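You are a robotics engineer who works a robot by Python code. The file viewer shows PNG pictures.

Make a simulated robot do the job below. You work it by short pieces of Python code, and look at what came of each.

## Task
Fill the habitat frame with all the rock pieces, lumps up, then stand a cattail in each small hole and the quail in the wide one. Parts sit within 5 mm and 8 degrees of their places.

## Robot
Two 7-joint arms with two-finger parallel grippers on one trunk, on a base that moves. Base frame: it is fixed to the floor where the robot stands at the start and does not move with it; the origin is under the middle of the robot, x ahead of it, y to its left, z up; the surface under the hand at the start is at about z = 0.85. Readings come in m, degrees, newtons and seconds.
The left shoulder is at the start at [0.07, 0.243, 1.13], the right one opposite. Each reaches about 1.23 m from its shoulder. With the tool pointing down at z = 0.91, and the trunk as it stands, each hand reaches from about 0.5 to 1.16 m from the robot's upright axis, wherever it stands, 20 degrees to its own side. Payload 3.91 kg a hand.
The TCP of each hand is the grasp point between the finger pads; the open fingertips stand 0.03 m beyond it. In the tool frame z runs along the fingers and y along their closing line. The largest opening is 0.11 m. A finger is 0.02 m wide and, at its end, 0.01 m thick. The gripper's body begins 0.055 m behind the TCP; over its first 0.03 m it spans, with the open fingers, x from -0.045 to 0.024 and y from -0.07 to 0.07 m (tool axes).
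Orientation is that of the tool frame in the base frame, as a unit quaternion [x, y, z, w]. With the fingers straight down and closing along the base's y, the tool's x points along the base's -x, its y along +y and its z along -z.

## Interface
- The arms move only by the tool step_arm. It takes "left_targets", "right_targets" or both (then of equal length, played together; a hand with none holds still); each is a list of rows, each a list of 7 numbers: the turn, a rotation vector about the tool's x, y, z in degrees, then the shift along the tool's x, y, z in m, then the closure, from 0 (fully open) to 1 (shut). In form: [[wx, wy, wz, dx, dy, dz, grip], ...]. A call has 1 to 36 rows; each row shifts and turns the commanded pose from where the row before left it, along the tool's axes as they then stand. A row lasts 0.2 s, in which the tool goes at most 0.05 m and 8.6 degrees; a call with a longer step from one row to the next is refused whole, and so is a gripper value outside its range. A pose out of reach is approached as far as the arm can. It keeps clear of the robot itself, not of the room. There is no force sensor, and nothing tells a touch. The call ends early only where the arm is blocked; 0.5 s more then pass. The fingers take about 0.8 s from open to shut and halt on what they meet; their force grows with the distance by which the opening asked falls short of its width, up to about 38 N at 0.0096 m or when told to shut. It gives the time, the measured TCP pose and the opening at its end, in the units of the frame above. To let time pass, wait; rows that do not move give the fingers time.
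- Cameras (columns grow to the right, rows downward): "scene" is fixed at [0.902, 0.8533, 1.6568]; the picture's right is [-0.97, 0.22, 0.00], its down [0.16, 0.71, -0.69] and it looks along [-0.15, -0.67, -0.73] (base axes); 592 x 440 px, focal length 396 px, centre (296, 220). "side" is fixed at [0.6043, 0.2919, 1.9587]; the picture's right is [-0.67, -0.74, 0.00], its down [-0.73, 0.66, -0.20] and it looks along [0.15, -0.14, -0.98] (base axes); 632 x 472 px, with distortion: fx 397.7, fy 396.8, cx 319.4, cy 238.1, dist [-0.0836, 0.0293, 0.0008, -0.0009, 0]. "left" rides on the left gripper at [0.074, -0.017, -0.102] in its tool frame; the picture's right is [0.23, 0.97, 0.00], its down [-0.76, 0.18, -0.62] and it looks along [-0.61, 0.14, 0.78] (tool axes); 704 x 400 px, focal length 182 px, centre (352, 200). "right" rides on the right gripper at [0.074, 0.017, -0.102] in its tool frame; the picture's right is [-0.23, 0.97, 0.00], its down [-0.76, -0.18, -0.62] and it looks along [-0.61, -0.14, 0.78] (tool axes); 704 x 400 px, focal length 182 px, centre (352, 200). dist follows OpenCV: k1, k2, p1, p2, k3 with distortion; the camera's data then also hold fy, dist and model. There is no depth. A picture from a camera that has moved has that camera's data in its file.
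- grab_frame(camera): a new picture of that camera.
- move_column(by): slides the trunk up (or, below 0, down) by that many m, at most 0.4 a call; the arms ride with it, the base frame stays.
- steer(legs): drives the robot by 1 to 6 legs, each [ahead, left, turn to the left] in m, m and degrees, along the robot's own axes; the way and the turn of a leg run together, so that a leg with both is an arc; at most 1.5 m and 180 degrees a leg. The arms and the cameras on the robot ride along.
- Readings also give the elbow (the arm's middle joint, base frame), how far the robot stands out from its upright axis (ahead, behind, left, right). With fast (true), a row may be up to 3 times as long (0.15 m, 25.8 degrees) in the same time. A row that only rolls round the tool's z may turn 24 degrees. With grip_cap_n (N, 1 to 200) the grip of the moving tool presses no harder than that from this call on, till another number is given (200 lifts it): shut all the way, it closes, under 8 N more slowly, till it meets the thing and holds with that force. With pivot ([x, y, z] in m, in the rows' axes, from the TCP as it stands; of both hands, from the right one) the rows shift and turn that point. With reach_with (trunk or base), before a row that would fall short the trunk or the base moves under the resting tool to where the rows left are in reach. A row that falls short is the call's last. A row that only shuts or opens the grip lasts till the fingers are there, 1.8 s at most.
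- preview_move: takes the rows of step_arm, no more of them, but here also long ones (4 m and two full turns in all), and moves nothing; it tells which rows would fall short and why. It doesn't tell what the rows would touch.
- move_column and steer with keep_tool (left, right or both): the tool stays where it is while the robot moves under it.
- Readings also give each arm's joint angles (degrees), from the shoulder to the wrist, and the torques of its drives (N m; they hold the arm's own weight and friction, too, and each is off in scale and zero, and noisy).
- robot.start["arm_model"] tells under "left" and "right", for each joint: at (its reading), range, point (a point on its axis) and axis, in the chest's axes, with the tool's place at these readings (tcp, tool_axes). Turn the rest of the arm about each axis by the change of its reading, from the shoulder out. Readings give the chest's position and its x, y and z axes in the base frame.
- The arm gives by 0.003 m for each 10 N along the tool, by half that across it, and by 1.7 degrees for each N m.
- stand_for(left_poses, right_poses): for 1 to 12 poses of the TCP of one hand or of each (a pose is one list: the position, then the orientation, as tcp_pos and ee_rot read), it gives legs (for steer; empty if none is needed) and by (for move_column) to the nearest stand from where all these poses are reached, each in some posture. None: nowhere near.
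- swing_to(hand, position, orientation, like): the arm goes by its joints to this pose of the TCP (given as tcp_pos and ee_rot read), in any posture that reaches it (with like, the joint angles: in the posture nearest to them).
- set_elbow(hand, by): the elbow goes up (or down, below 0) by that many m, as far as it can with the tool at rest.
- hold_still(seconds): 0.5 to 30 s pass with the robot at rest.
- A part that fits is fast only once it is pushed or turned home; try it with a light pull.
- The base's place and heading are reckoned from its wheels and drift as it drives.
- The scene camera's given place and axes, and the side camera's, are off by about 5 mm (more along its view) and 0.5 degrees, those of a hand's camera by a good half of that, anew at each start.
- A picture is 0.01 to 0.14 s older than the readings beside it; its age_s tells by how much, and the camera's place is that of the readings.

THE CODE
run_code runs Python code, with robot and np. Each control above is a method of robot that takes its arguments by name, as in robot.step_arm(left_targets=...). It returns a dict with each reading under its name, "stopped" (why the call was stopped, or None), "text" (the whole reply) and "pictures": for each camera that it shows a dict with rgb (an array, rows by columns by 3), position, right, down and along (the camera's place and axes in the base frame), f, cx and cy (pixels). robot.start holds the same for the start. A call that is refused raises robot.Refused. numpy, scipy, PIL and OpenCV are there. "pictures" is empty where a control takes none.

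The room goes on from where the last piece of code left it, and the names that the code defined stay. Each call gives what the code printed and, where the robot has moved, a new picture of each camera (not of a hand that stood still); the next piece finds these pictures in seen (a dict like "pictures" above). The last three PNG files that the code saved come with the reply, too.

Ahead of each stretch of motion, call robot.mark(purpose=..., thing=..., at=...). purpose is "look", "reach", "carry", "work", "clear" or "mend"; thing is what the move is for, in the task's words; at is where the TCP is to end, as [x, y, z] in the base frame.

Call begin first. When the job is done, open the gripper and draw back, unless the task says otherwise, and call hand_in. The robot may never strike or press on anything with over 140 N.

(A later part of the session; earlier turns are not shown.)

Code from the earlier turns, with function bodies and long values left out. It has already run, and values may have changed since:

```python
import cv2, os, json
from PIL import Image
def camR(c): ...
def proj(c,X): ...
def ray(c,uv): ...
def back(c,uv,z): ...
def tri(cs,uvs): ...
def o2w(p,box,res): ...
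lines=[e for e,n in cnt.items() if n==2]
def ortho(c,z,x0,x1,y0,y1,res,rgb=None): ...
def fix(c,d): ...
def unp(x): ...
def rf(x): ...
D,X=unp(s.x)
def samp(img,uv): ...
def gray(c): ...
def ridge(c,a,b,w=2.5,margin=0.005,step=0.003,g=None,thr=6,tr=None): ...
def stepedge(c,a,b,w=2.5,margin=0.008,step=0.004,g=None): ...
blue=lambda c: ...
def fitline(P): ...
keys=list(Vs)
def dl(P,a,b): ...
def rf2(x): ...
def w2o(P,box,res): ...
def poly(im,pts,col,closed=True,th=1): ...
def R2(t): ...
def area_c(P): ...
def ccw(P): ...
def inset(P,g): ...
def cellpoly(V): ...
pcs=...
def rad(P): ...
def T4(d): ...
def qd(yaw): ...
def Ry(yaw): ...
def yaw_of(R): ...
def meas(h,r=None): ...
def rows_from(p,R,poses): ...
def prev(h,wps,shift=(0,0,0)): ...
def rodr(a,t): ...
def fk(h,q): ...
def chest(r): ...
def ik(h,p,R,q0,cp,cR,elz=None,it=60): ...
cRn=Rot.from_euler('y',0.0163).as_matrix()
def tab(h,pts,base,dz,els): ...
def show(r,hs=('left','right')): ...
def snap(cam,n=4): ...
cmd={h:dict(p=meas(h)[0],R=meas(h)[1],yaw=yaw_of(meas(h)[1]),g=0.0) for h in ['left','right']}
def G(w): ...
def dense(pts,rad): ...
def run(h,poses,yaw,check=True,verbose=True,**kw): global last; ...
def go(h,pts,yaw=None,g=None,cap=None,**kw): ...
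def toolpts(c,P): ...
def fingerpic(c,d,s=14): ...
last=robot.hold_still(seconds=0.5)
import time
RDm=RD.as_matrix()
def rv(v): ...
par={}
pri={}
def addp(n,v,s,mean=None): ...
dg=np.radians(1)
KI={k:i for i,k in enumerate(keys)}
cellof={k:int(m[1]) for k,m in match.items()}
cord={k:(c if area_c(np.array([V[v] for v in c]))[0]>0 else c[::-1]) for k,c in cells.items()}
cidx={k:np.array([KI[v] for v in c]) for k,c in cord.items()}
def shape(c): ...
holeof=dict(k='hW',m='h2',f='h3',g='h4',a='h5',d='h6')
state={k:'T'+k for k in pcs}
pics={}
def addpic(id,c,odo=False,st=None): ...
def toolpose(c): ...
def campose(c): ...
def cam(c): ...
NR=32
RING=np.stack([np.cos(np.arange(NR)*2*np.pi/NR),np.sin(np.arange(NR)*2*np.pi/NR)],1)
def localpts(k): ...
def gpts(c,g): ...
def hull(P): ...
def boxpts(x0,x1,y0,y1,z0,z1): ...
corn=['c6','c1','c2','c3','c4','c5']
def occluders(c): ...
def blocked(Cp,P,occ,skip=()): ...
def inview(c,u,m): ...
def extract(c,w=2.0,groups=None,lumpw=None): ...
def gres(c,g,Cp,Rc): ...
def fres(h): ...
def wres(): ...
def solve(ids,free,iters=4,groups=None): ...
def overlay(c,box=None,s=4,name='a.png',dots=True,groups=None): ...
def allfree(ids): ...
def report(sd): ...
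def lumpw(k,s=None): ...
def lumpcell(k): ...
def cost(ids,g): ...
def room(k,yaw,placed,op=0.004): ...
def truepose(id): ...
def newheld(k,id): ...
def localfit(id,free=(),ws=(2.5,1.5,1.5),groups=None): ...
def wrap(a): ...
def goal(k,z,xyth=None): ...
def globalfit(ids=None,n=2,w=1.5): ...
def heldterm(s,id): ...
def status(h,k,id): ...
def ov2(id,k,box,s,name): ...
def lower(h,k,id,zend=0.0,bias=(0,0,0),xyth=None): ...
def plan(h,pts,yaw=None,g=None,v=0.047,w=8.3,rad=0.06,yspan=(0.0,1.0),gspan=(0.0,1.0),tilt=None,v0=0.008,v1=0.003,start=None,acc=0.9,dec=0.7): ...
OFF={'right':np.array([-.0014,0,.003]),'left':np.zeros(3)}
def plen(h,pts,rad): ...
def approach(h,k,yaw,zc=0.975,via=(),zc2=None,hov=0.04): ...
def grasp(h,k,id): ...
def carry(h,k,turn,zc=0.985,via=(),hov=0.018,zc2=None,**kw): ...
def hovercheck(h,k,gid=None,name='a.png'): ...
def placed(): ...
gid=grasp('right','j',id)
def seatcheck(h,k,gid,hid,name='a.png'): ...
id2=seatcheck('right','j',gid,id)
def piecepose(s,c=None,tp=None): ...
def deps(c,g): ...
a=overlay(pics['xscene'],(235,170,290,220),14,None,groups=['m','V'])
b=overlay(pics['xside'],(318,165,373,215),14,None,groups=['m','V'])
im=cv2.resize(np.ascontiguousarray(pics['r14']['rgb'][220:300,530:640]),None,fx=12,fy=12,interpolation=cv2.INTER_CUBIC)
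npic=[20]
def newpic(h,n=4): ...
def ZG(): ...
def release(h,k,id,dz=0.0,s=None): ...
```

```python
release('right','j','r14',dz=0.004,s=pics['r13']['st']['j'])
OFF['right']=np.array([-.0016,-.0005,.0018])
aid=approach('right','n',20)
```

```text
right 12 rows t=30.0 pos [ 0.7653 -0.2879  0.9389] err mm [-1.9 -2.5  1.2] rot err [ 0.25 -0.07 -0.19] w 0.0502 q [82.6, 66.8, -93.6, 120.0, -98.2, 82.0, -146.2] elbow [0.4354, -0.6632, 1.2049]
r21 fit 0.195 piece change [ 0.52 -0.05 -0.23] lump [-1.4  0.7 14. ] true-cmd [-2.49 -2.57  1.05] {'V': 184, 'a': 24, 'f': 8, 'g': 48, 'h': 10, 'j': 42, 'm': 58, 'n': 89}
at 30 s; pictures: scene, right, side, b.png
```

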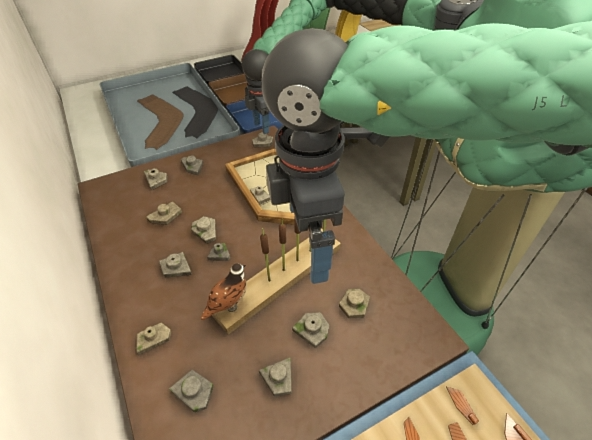

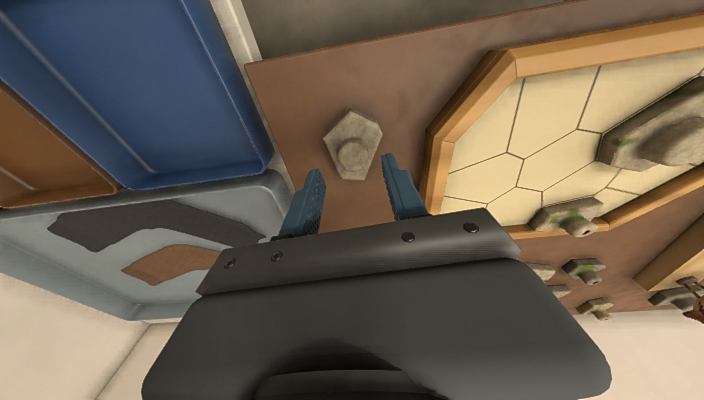

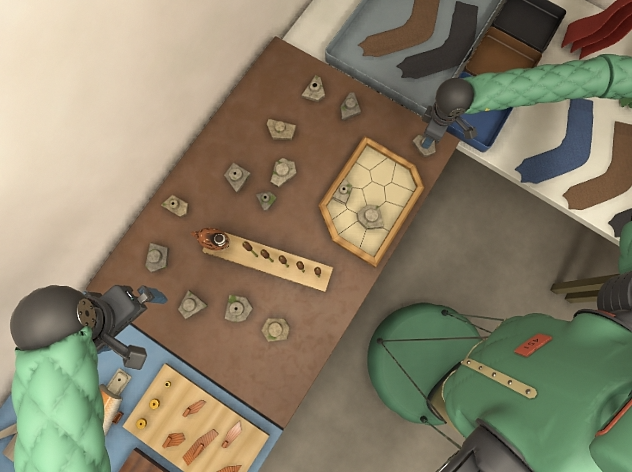

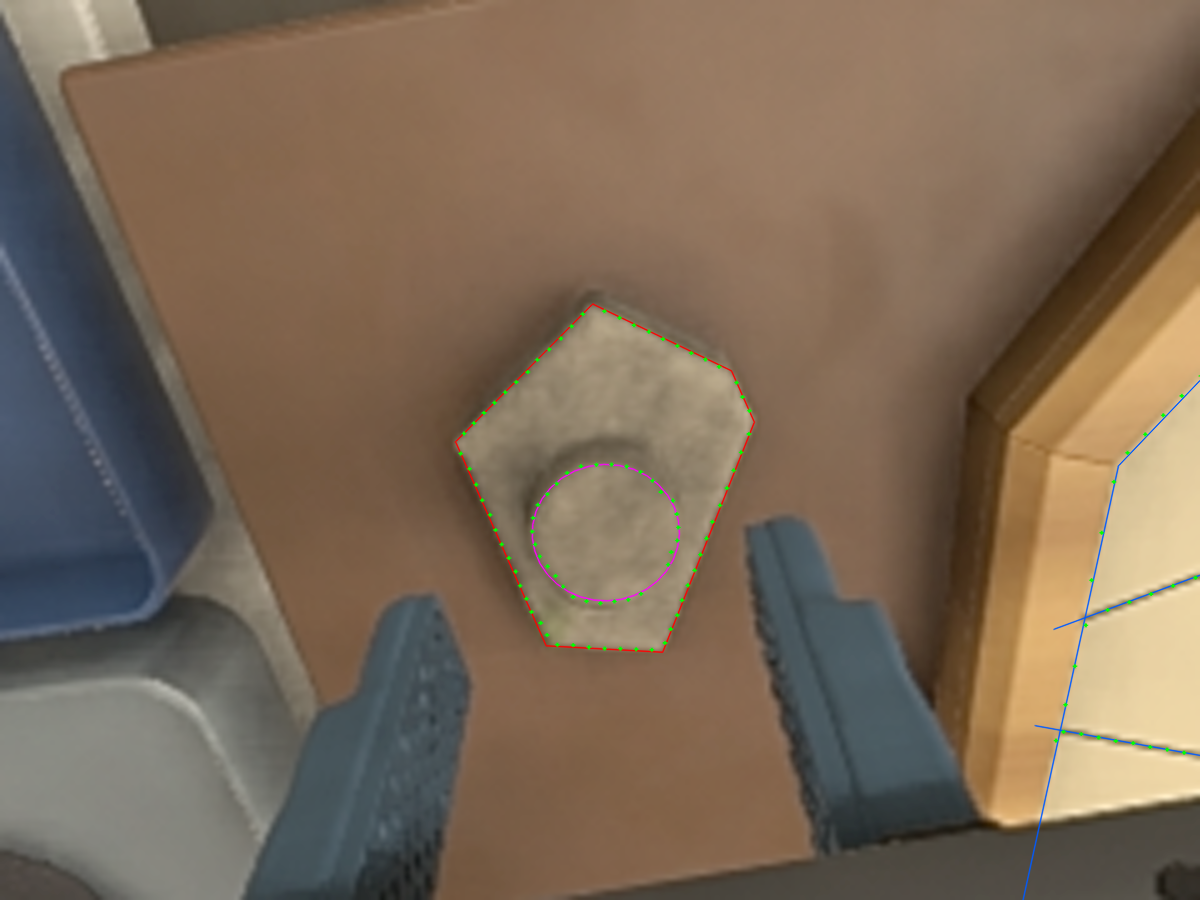

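```python
pieceof={c:k for k,c in cellof.items()}
nbr={}
for c,vs in cord.items():
    for i,(a,b) in enumerate(zip(vs,vs[1:]+vs[:1])):
        o=[d for d,ws in cord.items() if d!=c and a in ws and b in ws]; nbr[c,i]=o[0] if o else None
EXTRACT='''
def extract(c,w=2.0,groups=None,lumpw=None):
    cc=cam(c); Cp=cc['position']; occ=occluders(c); Rc=camR(cc); ob={}
    if 'f32' not in c: c['f32']=c['img'].astype(np.float32)
    inF=lambda k:k in c['st'] and (c['st'][k][0]=='F' or (c['st'][k][0]=='H' and c.get('seated')))
    for g in (['V']+list(c['st']) if groups is None else groups):
        P=gpts(c,g); E=[]
        if g=='V':
            n=len(keys); E+=[(KI[a],KI[b],'ridge',(),1.) for a,b in lines if not any(inF(pieceof[d]) for d,ws in cord.items() if a in ws and b in ws)]
            for (d_,i_),o_ in nbr.items():
                if o_ is not None: continue
                vs=cord[d_]; a,b=vs[(i_+1)%len(vs)],vs[i_]
                i,j=KI[a],KI[b]; d=P[j]-P[i]; nn=np.array([d[1],-d[0],0])/np.linalg.norm(d); vis=(Cp-P[i])@nn; sk=tuple('w'+q for q in corn)
                if inF(pieceof[d_]): E.append((i+n,j+n,'wood',sk,.5))
                elif vis>0: E+=[(i,j,'floor',sk,.7,n),(i+n,j+n,'rimtop',sk,.7,-n)]
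                else: E.append((i+n,j+n,'abs',sk,.7))
        else:
            n=len(cidx[cellof[g]]); kind=c['st'][g][0]
            for i in range(n):
                j=(i+1)%n; d=P[j]-P[i]; nn=np.array([d[1],-d[0],0]); vis=(Cp-P[i])@nn>0; nb=nbr[cellof[g],i]
                if inF(g) and nb is None: E.append((i,j,'in',(g,),.4)); continue
                E.append((i,j,'in' if (vis or kind=='T' or c.get('ontable') or (inF(g) and inF(pieceof[nb]))) else 'abs',(g,),1. if not inF(g) else .8))
                if vis and not inF(g): E.append((i+n,j+n,'chroma' if (kind=='T' or c.get('ontable')) else 'abs',(g,),.3,-n))
            E+=[(2*n+i,2*n+(i+1)%NR,'lump',(g,'l'+g),.25) for i in range(NR)]
            if g in holeof: E+=[(2*n+NR+i,2*n+NR+(i+1)%NR,'hole',(g,'l'+g),.4) for i in range(0,NR,2)]
        S=[]
        for e in E:
            i,j=e[:2]; a,b=P[i],P[j]
            if min((a-Cp)@Rc[2],(b-Cp)@Rc[2])<.02: continue
            ua,ub=proj(cc,np.array([a,b])); Lp=np.linalg.norm(ub-ua)
            if len(e)>5:
                uo=proj(cc,(P[i+e[5]]+P[j+e[5]])/2)
                if abs(dl(uo,ua,ub))<3.2: continue
            if e[2] in('lump','hole'):
                st_=max(1,int(round(2.5/max(Lp,1e-3)))) if e[2]=='lump' else 1
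                if i%st_ or (e[2]=='hole' and Lp<.45): continue
                ts=np.array([.5])
            else:
                mg=max(2.2,.0025*Lp/np.linalg.norm(b-a))
                if Lp<2*mg+.5: continue
                ts=np.linspace(mg/Lp,1-mg/Lp,int(np.clip((Lp-2*mg)/3+1,1,14))) if Lp>2*mg+3 else np.array([.5])
            for t in ts: S.append((e,a+(b-a)*t,(b-a)/np.linalg.norm(b-a)))
        if not S: continue
        Q=np.array([s[1] for s in S]); Td=np.array([s[2] for s in S]); u=proj(cc,Q); tt=proj(cc,Q+Td*1e-4)-u; tt/=np.linalg.norm(tt,axis=1)[:,None]; nn=np.stack([-tt[:,1],tt[:,0]],1)
        ok=inview(c,u,w+2)
        if not ok.any(): continue
        dep=(Q-Cp)@Rc[2]
        for key in set(s[0][3] for s in S):
            m=np.array([s[0][3]==key for s in S])&ok
            if not m.any(): continue
            idx=np.where(m)[0]; bl=blocked(Cp,Q[m],occ,key)
            far={k:v for k,v in occ.items() if (g=='V' and not(key and inF(k))) or len(k)>1 and k[0]!='w' or (c['st'].get(k,'T')[0]=='H' and not c.get('seated'))}
            for off in(-2.2,2.2):
                d=ray(cc,u[m]+off*nn[m]); bl|=blocked(Cp,Cp+d*dep[m,None],far,key)
            ok[idx[bl]]=False
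        ss=np.arange(-w-1.5,w+1.51,.25); o=[]
        for q in np.where(ok)[0]:
            e=S[q][0]; mode=e[2]; al=np.array([-1,0,1.])*(.4 if mode=='hole' else 1)
            pts=u[q]+ss[:,None,None]*nn[q]+al[None,:,None]*tt[q]
            pr=cv2.remap(c['f32'],(pts[...,0]-.5).astype(np.float32),(pts[...,1]-.5).astype(np.float32),cv2.INTER_CUBIC).mean(1)
            y=pr@np.array([.3,.5,.2])
            if mode=='ridge':
                l,r_=y[:3].mean(),y[-3:].mean(); dk=np.linspace(l,r_,len(y))-y
                if min(l,r_)<100 or abs(l-r_)>25 or dk.max()<7: continue
                wt=np.clip(dk-.4*dk.max(),0,None); m=(wt*ss).sum()/wt.sum()
            else:
                s2=ss[2:-2]; dv=pr[4:]-pr[:-4]; dy=y[4:]-y[:-4]
                gr={'in':-dy,'lump':-dy,'hole':dy,'abs':np.linalg.norm(dv,axis=1)/1.7,'chroma':2.5*(dv[:,0]*.85-dv[:,1]),'floor':dv[:,2],'rimtop':-dy,'wood':-(dv[:,0]-dv[:,2])}[mode]
                sc=gr*np.exp(-.5*(s2/(w*1.1))**2); im=int(np.argmax(sc))
                while 0<im<len(gr)-1 and max(gr[im-1],gr[im+1])>gr[im]: im+=1 if gr[im+1]>gr[im-1] else -1
                if im in(0,len(gr)-1) or gr[im]<(4 if mode in('lump','chroma') else 5): continue
                lo=hi=im
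                while lo>0 and gr[lo-1]>.65*gr[im] and gr[lo-1]<=gr[lo]: lo-=1
                while hi<len(gr)-1 and gr[hi+1]>.65*gr[im] and gr[hi+1]<=gr[hi]: hi+=1
                wt=gr[lo:hi+1]-.65*gr[im]; m=(wt*s2[lo:hi+1]).sum()/wt.sum()
            if abs(m)>w+.3: continue
            uv=u[q]+m*nn[q]; d=ray(cc,uv)[0]@Rc.T; o.append((e[0],e[1],d[0],d[1],e[4],uv[0],uv[1]))
        if o: o=np.array(o); ob[g]=(o[:,0].astype(int),o[:,1].astype(int),np.c_[o[:,2:4],np.ones(len(o))],o[:,4],o[:,5:7])
    if groups is None or c['obs'] is None: c['obs']=ob
    else:
        for g in groups: c['obs'].pop(g,None)
        c['obs'].update(ob)
    return ob
'''
exec(EXTRACT)
for i in('r10','r14'): pics[i]['seated']=True
for i in('r3','r12'): pics[i]['ontable']=True
_af=allfree
def allfree(ids): return _af(ids)+['FOOT']
for k in pcs: pri['T'+k]=(par['T'+k].copy(),np.array([.005,.005,.1]))
t0=time.time(); sd=globalfit(); report(sd); print(par['FOOT'],time.time()-t0); placed()
def grasp(h,k,id):
    p,R=truepose(id); c=cmd[h]; tgt=np.r_[lumpw(k),ZG()]; dlt=tgt-p; print('hover true-cmd',((p-c['p'])*1e3).round(2))
    robot.mark(purpose='reach',thing='rock piece',at=[float(v) for v in tgt])
    end=c['p']+dlt
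    poses,y=plan(h,[end+(0,0,0.022),end],None,G(2*par['L'+k][2]+0.011),v=0.025,rad=0.012)
    poses+=[poses[-1],(poses[-1][0],poses[-1][1],1.0)]
    run(h,poses,y,grip_cap_n=20)
    assert abs(last[h+'_width']-2*par['L'+k][2])<0.005,'odd width'
    id=newpic(h); c=pics[id]; c['ontable']=True; localfit(id,groups=['V']+[o for o in pcs if o!=k],ws=(2.5,1.5))
    s=newheld(k,id); c['st'][k]=s; pri[s][1][3]=.002; heldterm(s,id); v0=par[s].copy(); sd,e=localfit(id,[s]); tp,tR=truepose(id)
    print(id,'fit',round(e,3),'held',(par[s]*[1e3,1e3,57.3,1e3,57.3,57.3]).round(2),'change',((par[s]-v0)*[1e3,1e3,57.3,1e3,57.3,57.3]).round(2),'true-cmd',((tp-cmd[h]['p'])*1e3).round(2))
    return id
gid=grasp('right','n',aid)
carry('right','n',-54,zc=0.99,hov=0.025)
hid=hovercheck('right','n',gid)
```

```text
median px 0.10760630101808474
side [ 0.36 -0.05 -0.03] [ 1.7 -1.6 -2.8] sd [0.11 0.11 0.05] [2.3 2.3 0.9]
scene [-0.04  0.42  0.09] [ 4.3 -3.9 -3.1] sd [0.06 0.07 0.06] [1.4 1.2 1.1]
left [ 0.16 -0.   -0.01] [-0.  -0.5  4.7] sd [0.08 0.08 0.07] [0.3 0.3 0.4]
right [ 0.24 -0.22 -0.05] [-0.7 -0.7 -1.8] sd [0.04 0.04 0.05] [0.2 0.2 0.4]
odo [ 0.09  0.34 -1.2 ] [0.7  1.07 1.23]
ZF [862.76] [0.46]
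ZT [849.34] [0.48]
RH [12.91] [0.05]
TH [12.29] [0.12]
HL [32.36] [0.19]
gap [0.82 0.47] [0.04 0.09]
pad [ 9.42 30.01] [0.1  0.29]
[0.0026] 11.62428092956543
 placed: {'j': (0.5, -0.4, -0.3), 'm': (0.4, -1.3, -0.3)}
hover true-cmd [-2.35 -2.35  0.83]
right 6 rows t=32.0 pos [ 0.7656 -0.2843  0.8995] err mm [-1.1 -0.4  0.8] rot err [ 0.09  0.13 -0.08] w 0.0292 q [80.0, 65.9, -94.2, 119.0, -100.4, 80.2, -145.9] elbow [0.4414, -0.6605, 1.1858]
r22 fit 0.207 held [  0.01  -0.17  33.52 -49.81  -0.1    0.05] change [ 0.68  0.83 -0.43 -0.39  0.06  0.13] true-cmd [-1.01 -1.08  0.36]
right 13 rows t=35.1 pos [ 0.778  -0.0132  0.9367] err mm [-0.7 -1.7  0.9] rot err [ 0.47 -0.02  0.38] w 0.0292 q [81.5, 39.1, -91.6, 116.8, -99.4, 86.2, -68.8] elbow [0.6285, -0.4961, 1.168]
yaw -33.5
r23 fit 0.18 held change [ 0.06 -0.07  0.1  -0.21  0.    0.05] sd [0.08 0.09 0.07] n {'V': 284, 'f': 96, 'g': 97, 'h': 57, 'j': 93, 'm': 20, 'n': 73}
 piece-cell mm [ 0.27  0.74 24.43] rot [0.35 0.28 0.38]  true-cmd [-1.22  0.01  1.44] [0.37 0.14 0.28]
 placed: {'j': (-0.4, 0.1, 0.6), 'm': (0.3, -0.6, -0.4)}
at 35 s; pictures: scene, right, side, a.png
```

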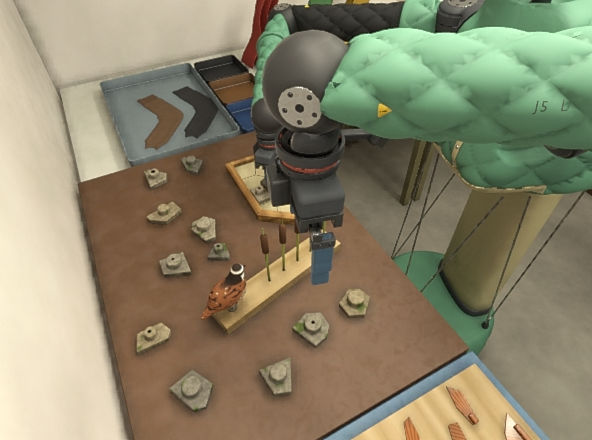

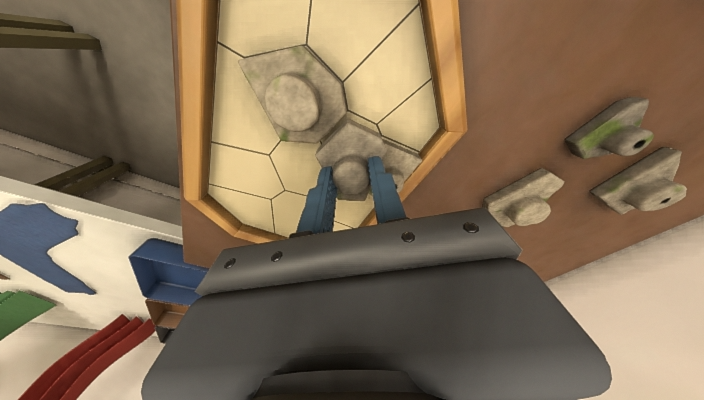

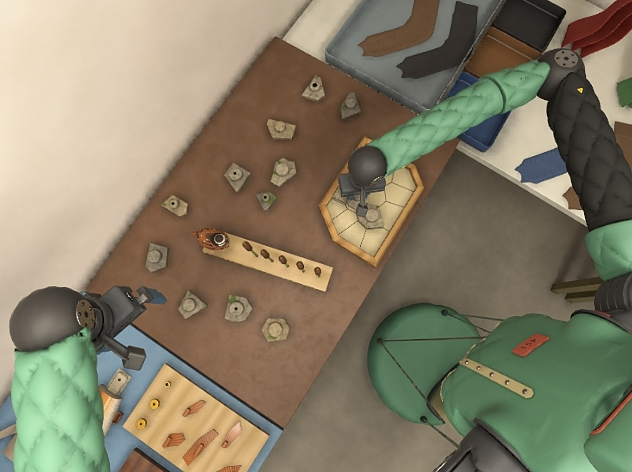

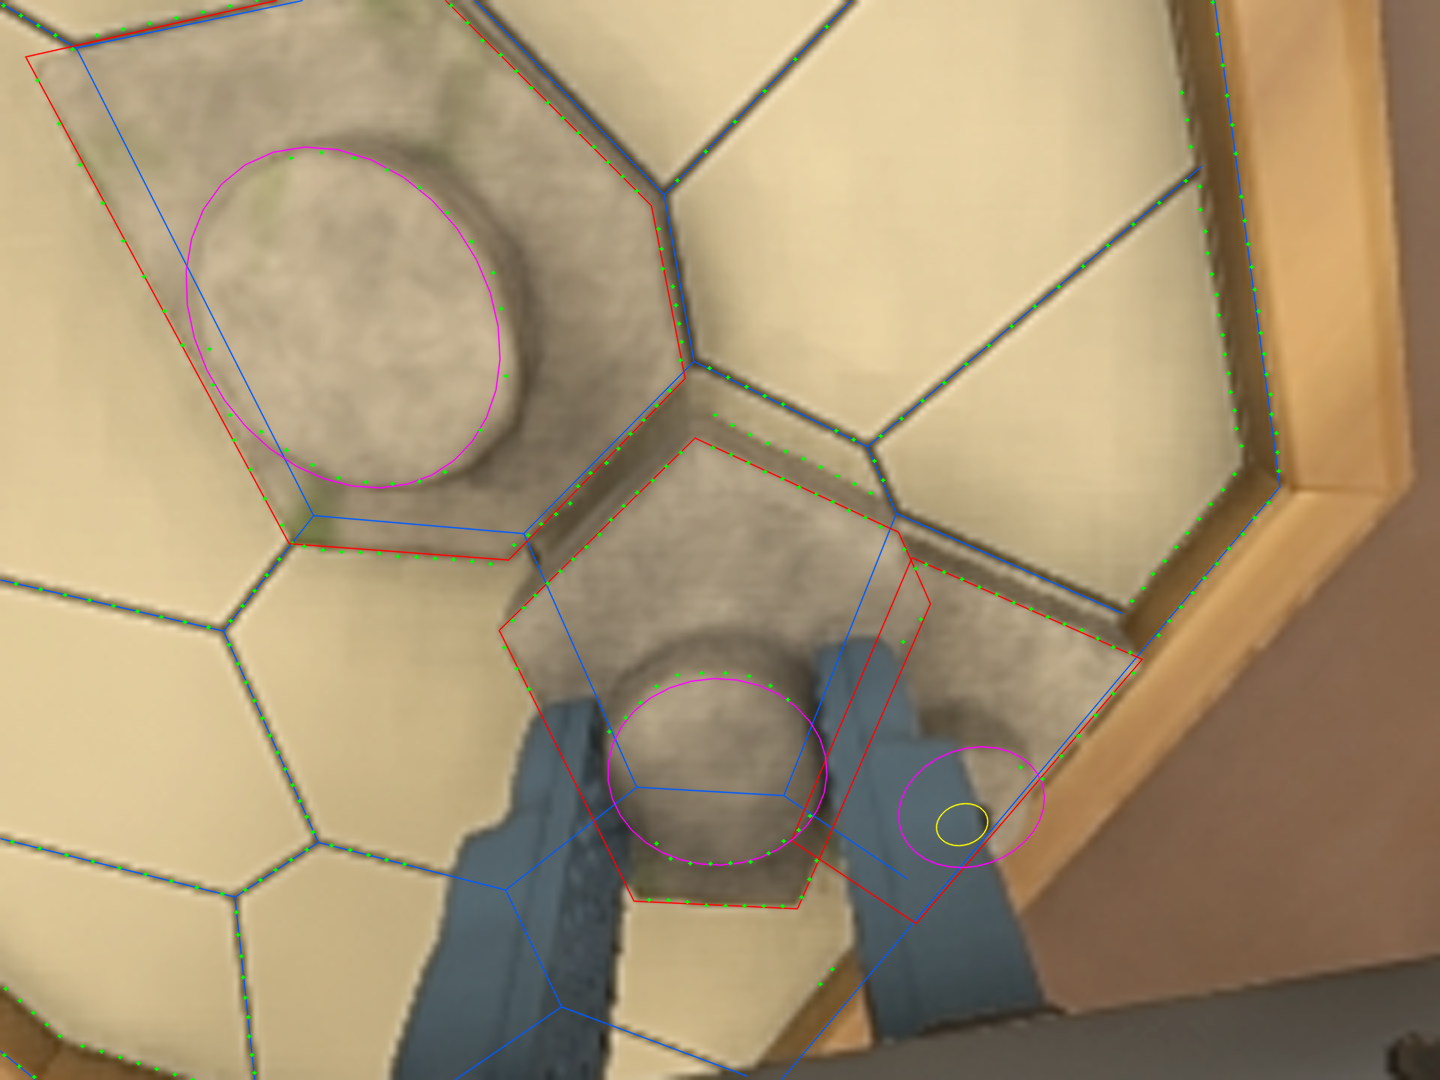

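```python
for k in pcs:
    par['L'+k]=np.r_[par['L'+k][:3],0.]; pri['L'+k]=(np.r_[0,0,par['L'+k][2],0.],np.array([.001,.001,.001,.0015]))
def localpts(k):
    P=shape(cellof[k])[0]; n=len(P); L=par['L'+k]; out=np.zeros((2*n+2*NR,3)); out[:n,:2]=P; out[:n,2]=par['TH'][0]; out[n:2*n,:2]=P
    out[2*n:2*n+NR,:2]=L[:2]+L[2]*RING; out[2*n:,2]=par['HL'][0]+L[3]
    if k in holeof: O=par['O'+k]; out[2*n+NR:,:2]=O[:2]+O[2]*RING
    return out
sd=globalfit(n=3,w=2.0); print({k:(par['L'+k]*1e3).round(1).tolist() for k in pcs},par['HL'],par['FOOT'],par['gap']); placed(); status('right','n',hid)
def seatcheck(h,k,name='a.png'):
    id=newpic(h); c=pics[id]; c['seated']=True; s=state[k]
    sd,e=localfit(id,groups=['V']+[o for o in pcs if o!=k],ws=(2,1.5)); extract(c,1.5,[k])
    r=gres(c,k,*campose(c)) if k in c['obs'] else np.array([9.])
    print(id,'fit',round(e,3),'held resid px',round(np.median(np.abs(r))*.35,2),len(r),'torques',last[h+'_joint torques'])
    status(h,k,id); overlay(c,(232,50,472,230),6,name,dots=False); return id
print(last['right_joint torques'])
lower('right','n',hid,zend=0.0022)
sid=seatcheck('right','n')
```

```text
median px 0.11811753544778227
{'a': [0.1, 0.1, 12.1, 0.1], 'b': [0.1, 0.1, 17.6, -0.1], 'c': [0.1, 0.5, 15.7, -0.2], 'd': [0.1, 0.5, 17.8, 0.2], 'e': [-0.1, 0.2, 18.1, -0.1], 'f': [0.4, -0.4, 18.5, 0.2], 'g': [0.7, 0.8, 11.1, 0.6], 'h': [-0.7, -0.6, 18.7, 0.4], 'i': [0.0, -0.0, 15.8, -0.0], 'j': [0.1, 0.0, 18.1, -0.8], 'k': [-0.1, 0.1, 15.4, 0.2], 'l': [-0.0, 0.2, 16.0, 0.1], 'm': [-0.6, 1.1, 11.3, 0.5], 'n': [-0.7, 0.5, 14.6, -0.2]} [0.0321] [0.0028] [0.0008 0.0004]
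 placed: {'j': (-0.6, 0.1, 0.3), 'm': (0.0, -0.6, -0.3)}
 piece-cell mm [ 0.28  0.66 24.23] rot [0.35 0.23 0.46]  true-cmd [-1.19 -0.17  1.42] [0.36 0.1  0.29]
[45.29, 2.45, 16.92, 0.69, 0.18, -0.01, 0.16]
shift [ -0.28  -0.66 -22.03] -0.46
right 6 rows t=36.6 pos [ 0.7765 -0.0127  0.9159] err mm [-1.9 -0.5  2.2] rot err [0.29 0.15 0.26] w 0.0292 q [81.4, 39.0, -93.3, 116.4, -100.3, 84.8, -68.3] elbow [0.6286, -0.4934, 1.1598]
r24 fit 0.163 held resid px 0.11 61 torques [43.68, 2.73, 17.04, 1.12, 0.24, -0.08, 0.03]
 piece-cell mm [-0.06  0.1   2.86] rot [ 0.31  0.33 -0.04]  true-cmd [-1.15 -0.04  2.07] [0.32 0.2  0.25]
at 37 s; pictures: scene, right, side, a.png
```

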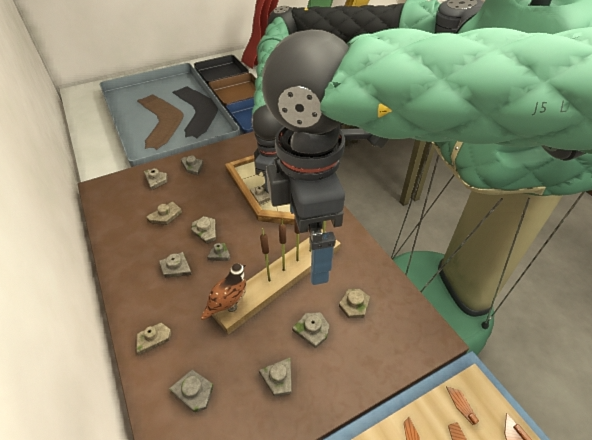

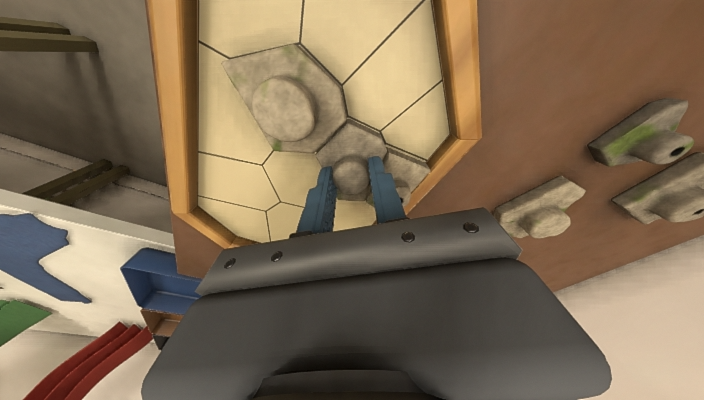

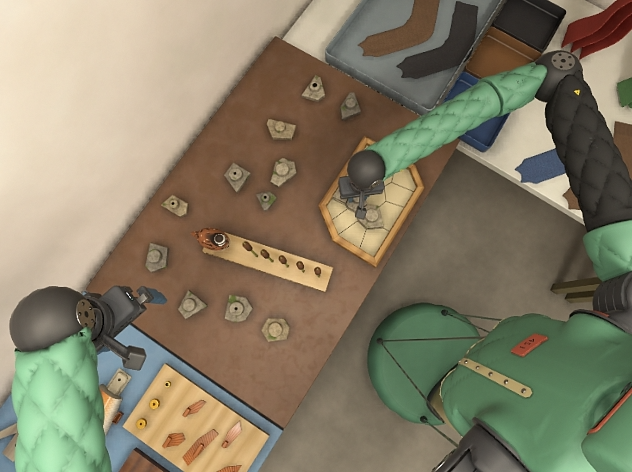

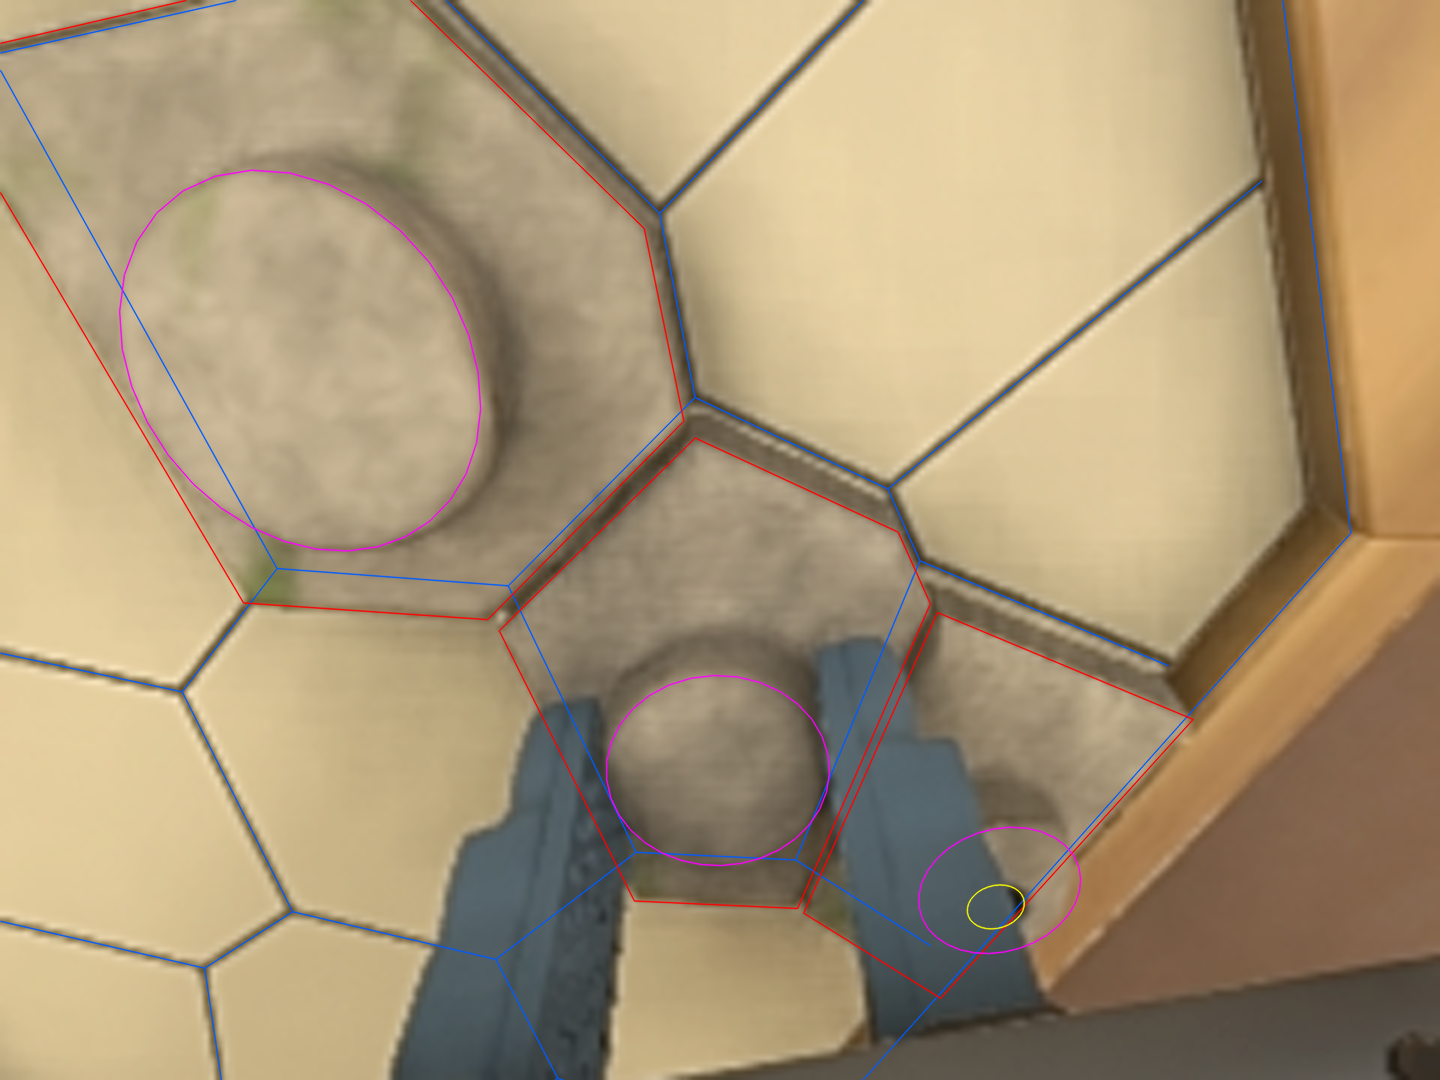

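```python
tall={'k%d'%(i+1):(X['k%d'%(i+1)]+(.002,.002,0),X['k%d'%(i+1)]+(.003,.004,.187),.012) for i in range(5)}
tall['qb']=(np.array([.922,.352,.94]),np.array([.975,.382,.925]),.035); tall['qh']=(np.array([.915,.347,.95]),np.array([.913,.346,.985]),.018)
def handballs(h,p,R,q=None):
    sg=1 if h=='right' else -1
    B=[((-.01,y,z),.036) for y in(-.04,0,.04) for z in(-.088,-.12)]+[((.09,.02*sg,-.125),.034),((.05,.01*sg,-.135),.02),((0,0,-.19),.065)]
    P=p+R.apply(np.array([b[0] for b in B])); r=np.array([b[1] for b in B]); return P,r
def segd(P,a,b):
    t=np.clip((P-a)@(b-a)/((b-a)@(b-a)),0,1); return np.linalg.norm(P-(a+t[:,None]*(b-a)),axis=1)
def clearance(h,poses,skip=()):
    best=(9,None); bf=(9,None); bw=9; q=np.array(last[h+'_joint angles'],float); cpn=np.array(last['chest position'])+(.009,0,0); jm=0
    for i,(p,R,g) in enumerate(poses):
        P,r=handballs(h,p,R); q,e,E=ik(h,p,R,q,cpn,cRn); W=P[-1]; Fa=W+(E-W)*np.linspace(0,1,12)[:,None]; jm=max(jm,abs(q[6]))
        bw=min(bw,(1.2656-P[:,:2]@np.array([.966,.259])-r).min())
        for n,(a,b,rr) in tall.items():
            if n in skip: continue
            d=(segd(P,a,b)-r-rr).min(); best=min(best,(round(d,3),n,i)); bf=min(bf,(round((segd(Fa,a,b)-.06-rr).min(),3),n,i))
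    return best,bf,round(bw,3),q.round(0),E.round(2)
def go(h,pts,yaw=None,g=None,cap=None,skip=(),minc=0.02,**kw):
    poses,y=plan(h,pts,yaw,g,**kw); cl=clearance(h,poses,skip); print('clear hand',cl[0],'forearm',cl[1],'wall',cl[2],'pred',cl[3],cl[4])
    assert cl[0][0]>minc and cl[1][0]>0.02 and cl[2]>0.012,'too close'
    run(h,poses,y,**({} if cap is None else dict(grip_cap_n=cap)))
def approach(h,k,yaw,zc=0.98,via=(),zc2=None,hov=0.04):
    c=cmd[h]; tgt=np.r_[lumpw(k),ZG()]; robot.mark(purpose='reach',thing='rock piece',at=[float(v) for v in tgt])
    e=tgt+(0,0,hov)-OFF[h]; pts=[np.r_[c['p'][:2],zc]]+list(via)+[np.r_[e[:2],zc2 or zc],e]; L=plen(h,pts,.035)
    go(h,pts,yaw,G(2*par['L'+k][2]+0.022),rad=.035,yspan=(0.025/L,1-0.015/L),gspan=(0.04/L,.8))
    return lookpiece(h,k)
def lookpiece(h,k):
    id=newpic(h); s=state[k]; v0=par[s].copy(); pri[s]=(v0.copy(),np.array([.0007,.0007,1.5*dg]))
    sd,e=localfit(id,[s,'L'+k]); tp,tR=truepose(id); c=pics[id]; r=gres(c,k,*campose(c))[c['obs'][k][3]==1]*.35
    print(id,'fit',round(e,3),'piece rms',round(r.std(),2),len(r),'change',((par[s]-v0)*[1e3,1e3,57.3]).round(2),'lump',(par['L'+k]*1e3).round(1),'true-cmd',((tp-cmd[h]['p'])*1e3).round(2))
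    overlay(c,(282,80,432,220),5,'b.png'); assert r.std()<0.6 and len(r)>25,'piece does not match'
    return id
OFF['right']=np.array([-.0015,-.0005,.0013])
release('right','n',sid)
aid=approach('right','f',-42)
gid=grasp('right','f',aid)
carry('right','f',90,zc=0.99,hov=0.025)
hid=hovercheck('right','f',gid)
```

```text
clear hand (np.float64(0.092), 'k5', 6) forearm (np.float64(0.176), 'k5', 6) wall 0.108 pred [ 84.   4. -90.  57. -95.  86. -85.] [ 0.74 -0.18  1.17]
right 13 rows t=40.6 pos [1.0676 0.1948 0.9418] err mm [-0.3 -0.9  3.6] rot err [ 0.02 -0.26 -0.09] w 0.0594 q [84.4, 4.5, -90.2, 58.1, -95.0, 85.7, -84.3] elbow [0.7295, -0.1864, 1.1728]
r25 fit 0.185 piece rms 0.19 50 change [ 0.16 -0.21 -0.54] lump [ 0.1 -0.6 18.3 -0. ] true-cmd [-1.43  0.55  3.14]
hover true-cmd [-1.43  0.55  3.14]
right 6 rows t=43.6 pos [1.0655 0.1928 0.8998] err mm [-2.3 -1.9  3.4] rot err [0.15 0.07 0.06] w 0.037 q [82.2, 4.2, -91.2, 57.0, -95.8, 83.7, -84.9] elbow [0.7279, -0.1856, 1.1535]
r26 fit 0.178 held [  1.42  -0.18 -48.43 -50.16  -0.09  -0.08] change [ 0.94 -2.    0.18  0.08  0.03 -0.06] true-cmd [-2.43 -0.48  3.27]
clear hand (np.float64(0.084), 'qh', 0) forearm (np.float64(0.167), 'qh', 0) wall 0.109 pred [  84.   48.  -93.  111.  -97.   84. -165.] [ 0.59 -0.56  1.18]
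right 17 rows t=47.5 pos [ 0.8428 -0.1349  0.9393] err mm [-1.3 -1.4  2.5] rot err [ 0.3  -0.12 -0.27] w 0.037 q [82.7, 48.3, -91.8, 110.9, -97.6, 84.4, -165.2] elbow [0.5724, -0.5619, 1.1863]
yaw 48.4
r27 fit 0.172 held change [ 0.05  0.13 -0.26 -0.01 -0.    0.01] sd [0.09 0.09 0.11] n {'V': 235, 'c': 13, 'd': 40, 'e': 29, 'f': 60, 'j': 68, 'l': 79, 'm': 21, 'n': 64}
 piece-cell mm [ 0.16 -1.5  26.05] rot [ 0.26 -0.34 -0.59]  true-cmd [-1.48 -2.34  2.35] [ 0.26 -0.23 -0.33]
 placed: {'j': (-0.5, 0.1, 0.5), 'm': (-0.1, -0.5, -0.4), 'n': (-0.2, -0.2, -1.0)}
at 47 s; pictures: scene, right, side, b.png, a.png
```

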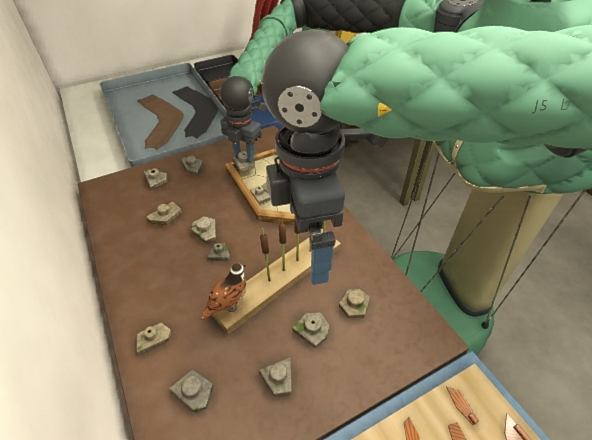

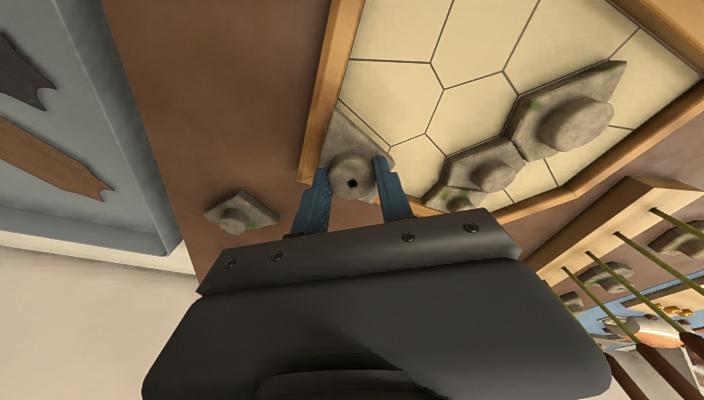

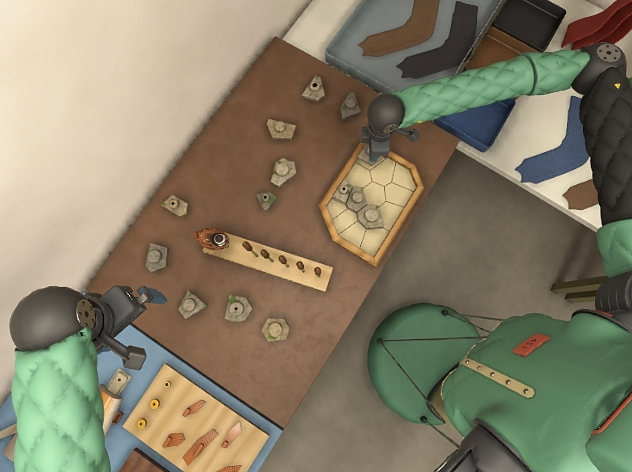

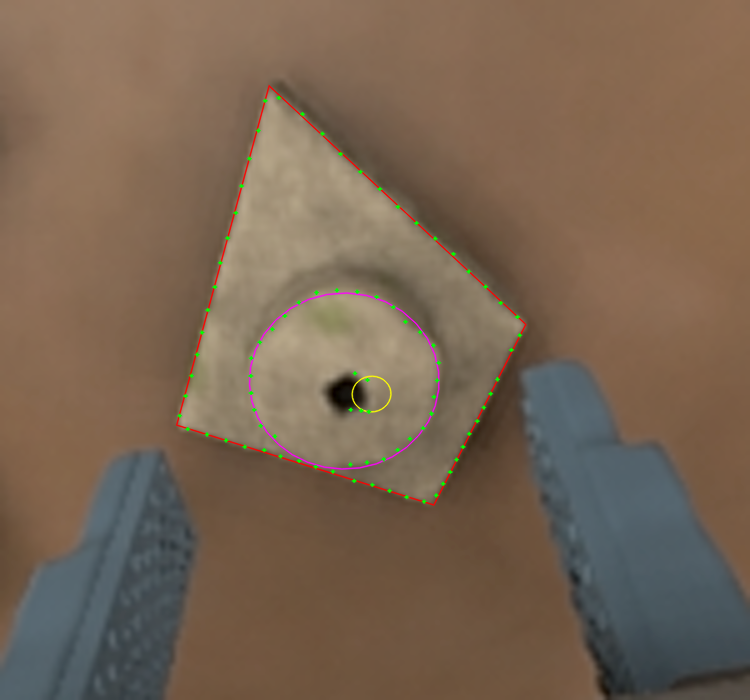

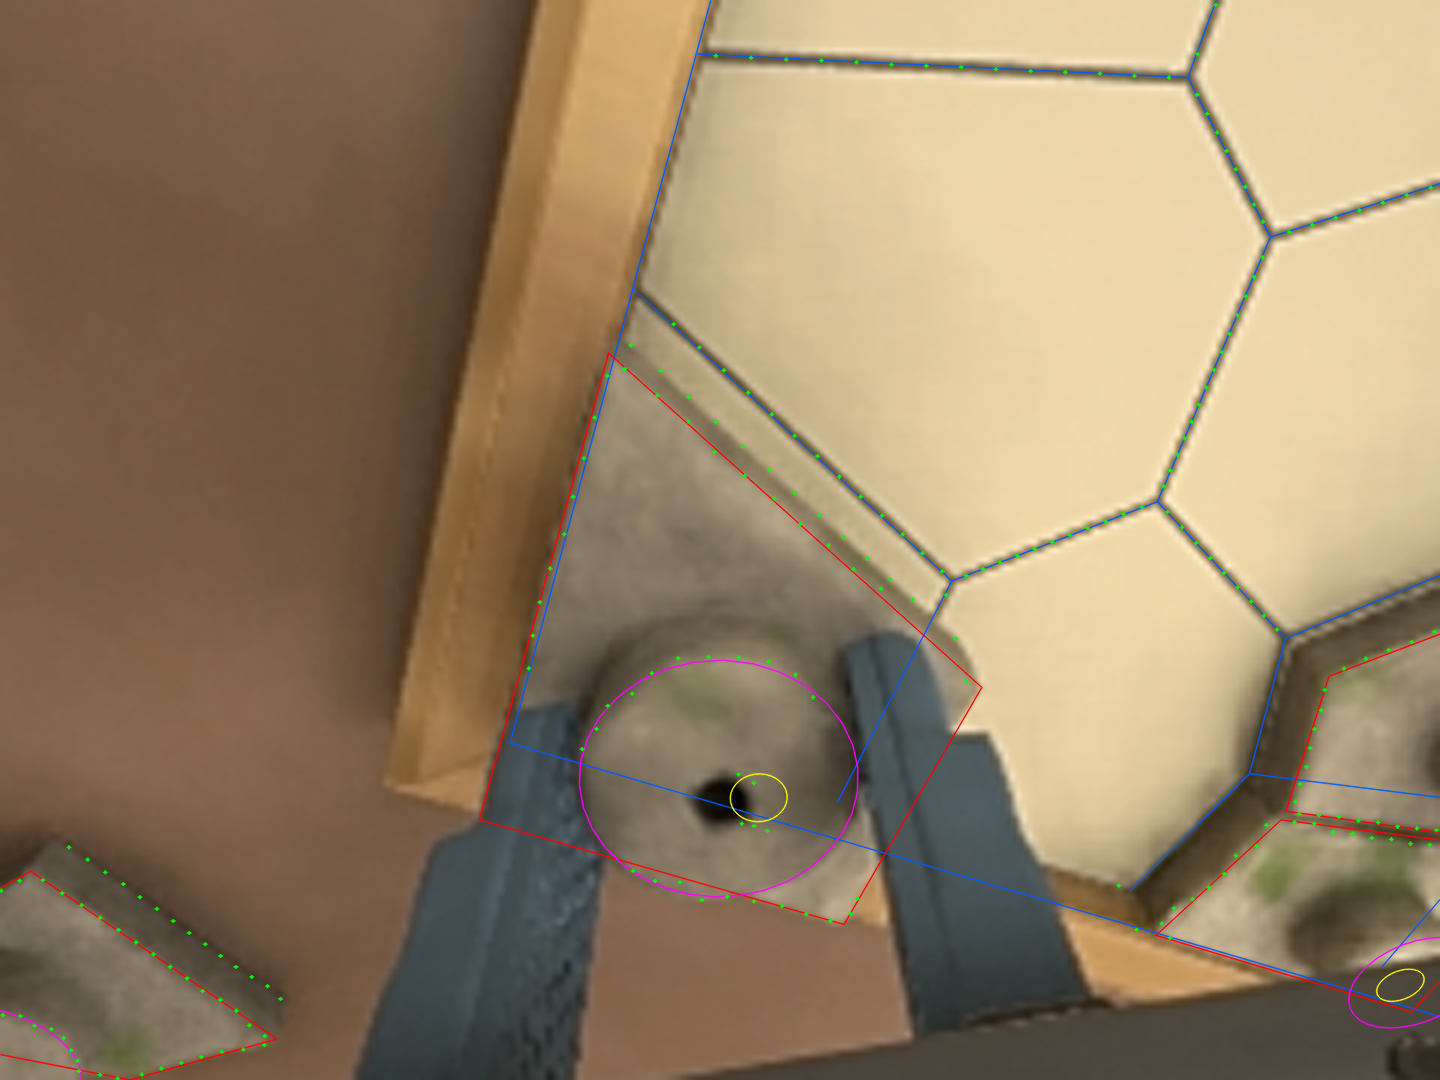

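```python
for k in holeof:
    par['O'+k]=np.r_[0,0,.0062 if k=='k' else .0037,.003]; pri['O'+k]=(par['O'+k].copy(),np.array([.001,.001,.0005,.003]))
def localpts(k):
    P=shape(cellof[k])[0]; n=len(P); L=par['L'+k]; out=np.zeros((2*n+2*NR,3)); out[:n,:2]=P; out[:n,2]=par['TH'][0]; out[n:2*n,:2]=P
    out[2*n:2*n+NR,:2]=L[:2]+L[2]*RING; out[2*n:,2]=par['HL'][0]+L[3]
    if k in holeof: O=par['O'+k]; out[2*n+NR:,:2]=O[:2]+O[2]*RING; out[2*n+NR:,2]=par['HL'][0]+O[3]
    return out
sd=globalfit(n=2,w=2.0); print({k:(par['O'+k]*1e3).round(1).tolist() for k in holeof},par['HL'],par['FOOT'],par['gap']); placed(); status('right','f',hid)
print(last['right_joint torques'])
lower('right','f',hid,zend=0.0022)
sid=seatcheck('right','f')
```

```text
median px 0.12298158149072139
{'k': [0.0, -0.0, 6.2, 2.2], 'm': [0.5, -0.5, 3.9, 1.6], 'f': [0.4, 0.2, 3.8, 2.4], 'g': [0.5, 0.2, 3.8, 2.3], 'a': [0.0, 0.0, 3.7, 3.0], 'd': [-0.0, -0.0, 3.6, 1.9]} [0.0319] [0.0029] [0.0008 0.0006]
 placed: {'j': (-0.5, 0.2, 0.4), 'm': (-0.3, -0.6, -0.3), 'n': (-0.3, -0.4, -0.9)}
 piece-cell mm [ 0.17 -1.59 26.04] rot [ 0.26 -0.35 -0.48]  true-cmd [-1.41 -2.2   2.42] [ 0.24 -0.23 -0.3 ]
[44.08, 3.73, 17.92, 0.87, 0.26, 0.2, 0.11]
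shift [ -0.16   1.58 -23.84] 0.48
right 6 rows t=49.3 pos [ 0.8423 -0.1328  0.9162] err mm [-1.7 -0.9  3.3] rot err [ 0.3  -0.11 -0.23] w 0.037 q [81.2, 47.9, -92.5, 110.4, -99.2, 83.2, -165.6] elbow [0.576, -0.558, 1.1722]
r28 fit 0.145 held resid px 0.11 57 torques [43.8, 2.53, 18.11, -0.01, 0.29, -0.02, -0.01]
 piece-cell mm [-0.57  0.36  2.35] rot [ 0.2  -0.24  0.06]  true-cmd [-1.89 -1.79  2.57] [ 0.18 -0.12 -0.24]
at 49 s; pictures: scene, right, side, a.png
```

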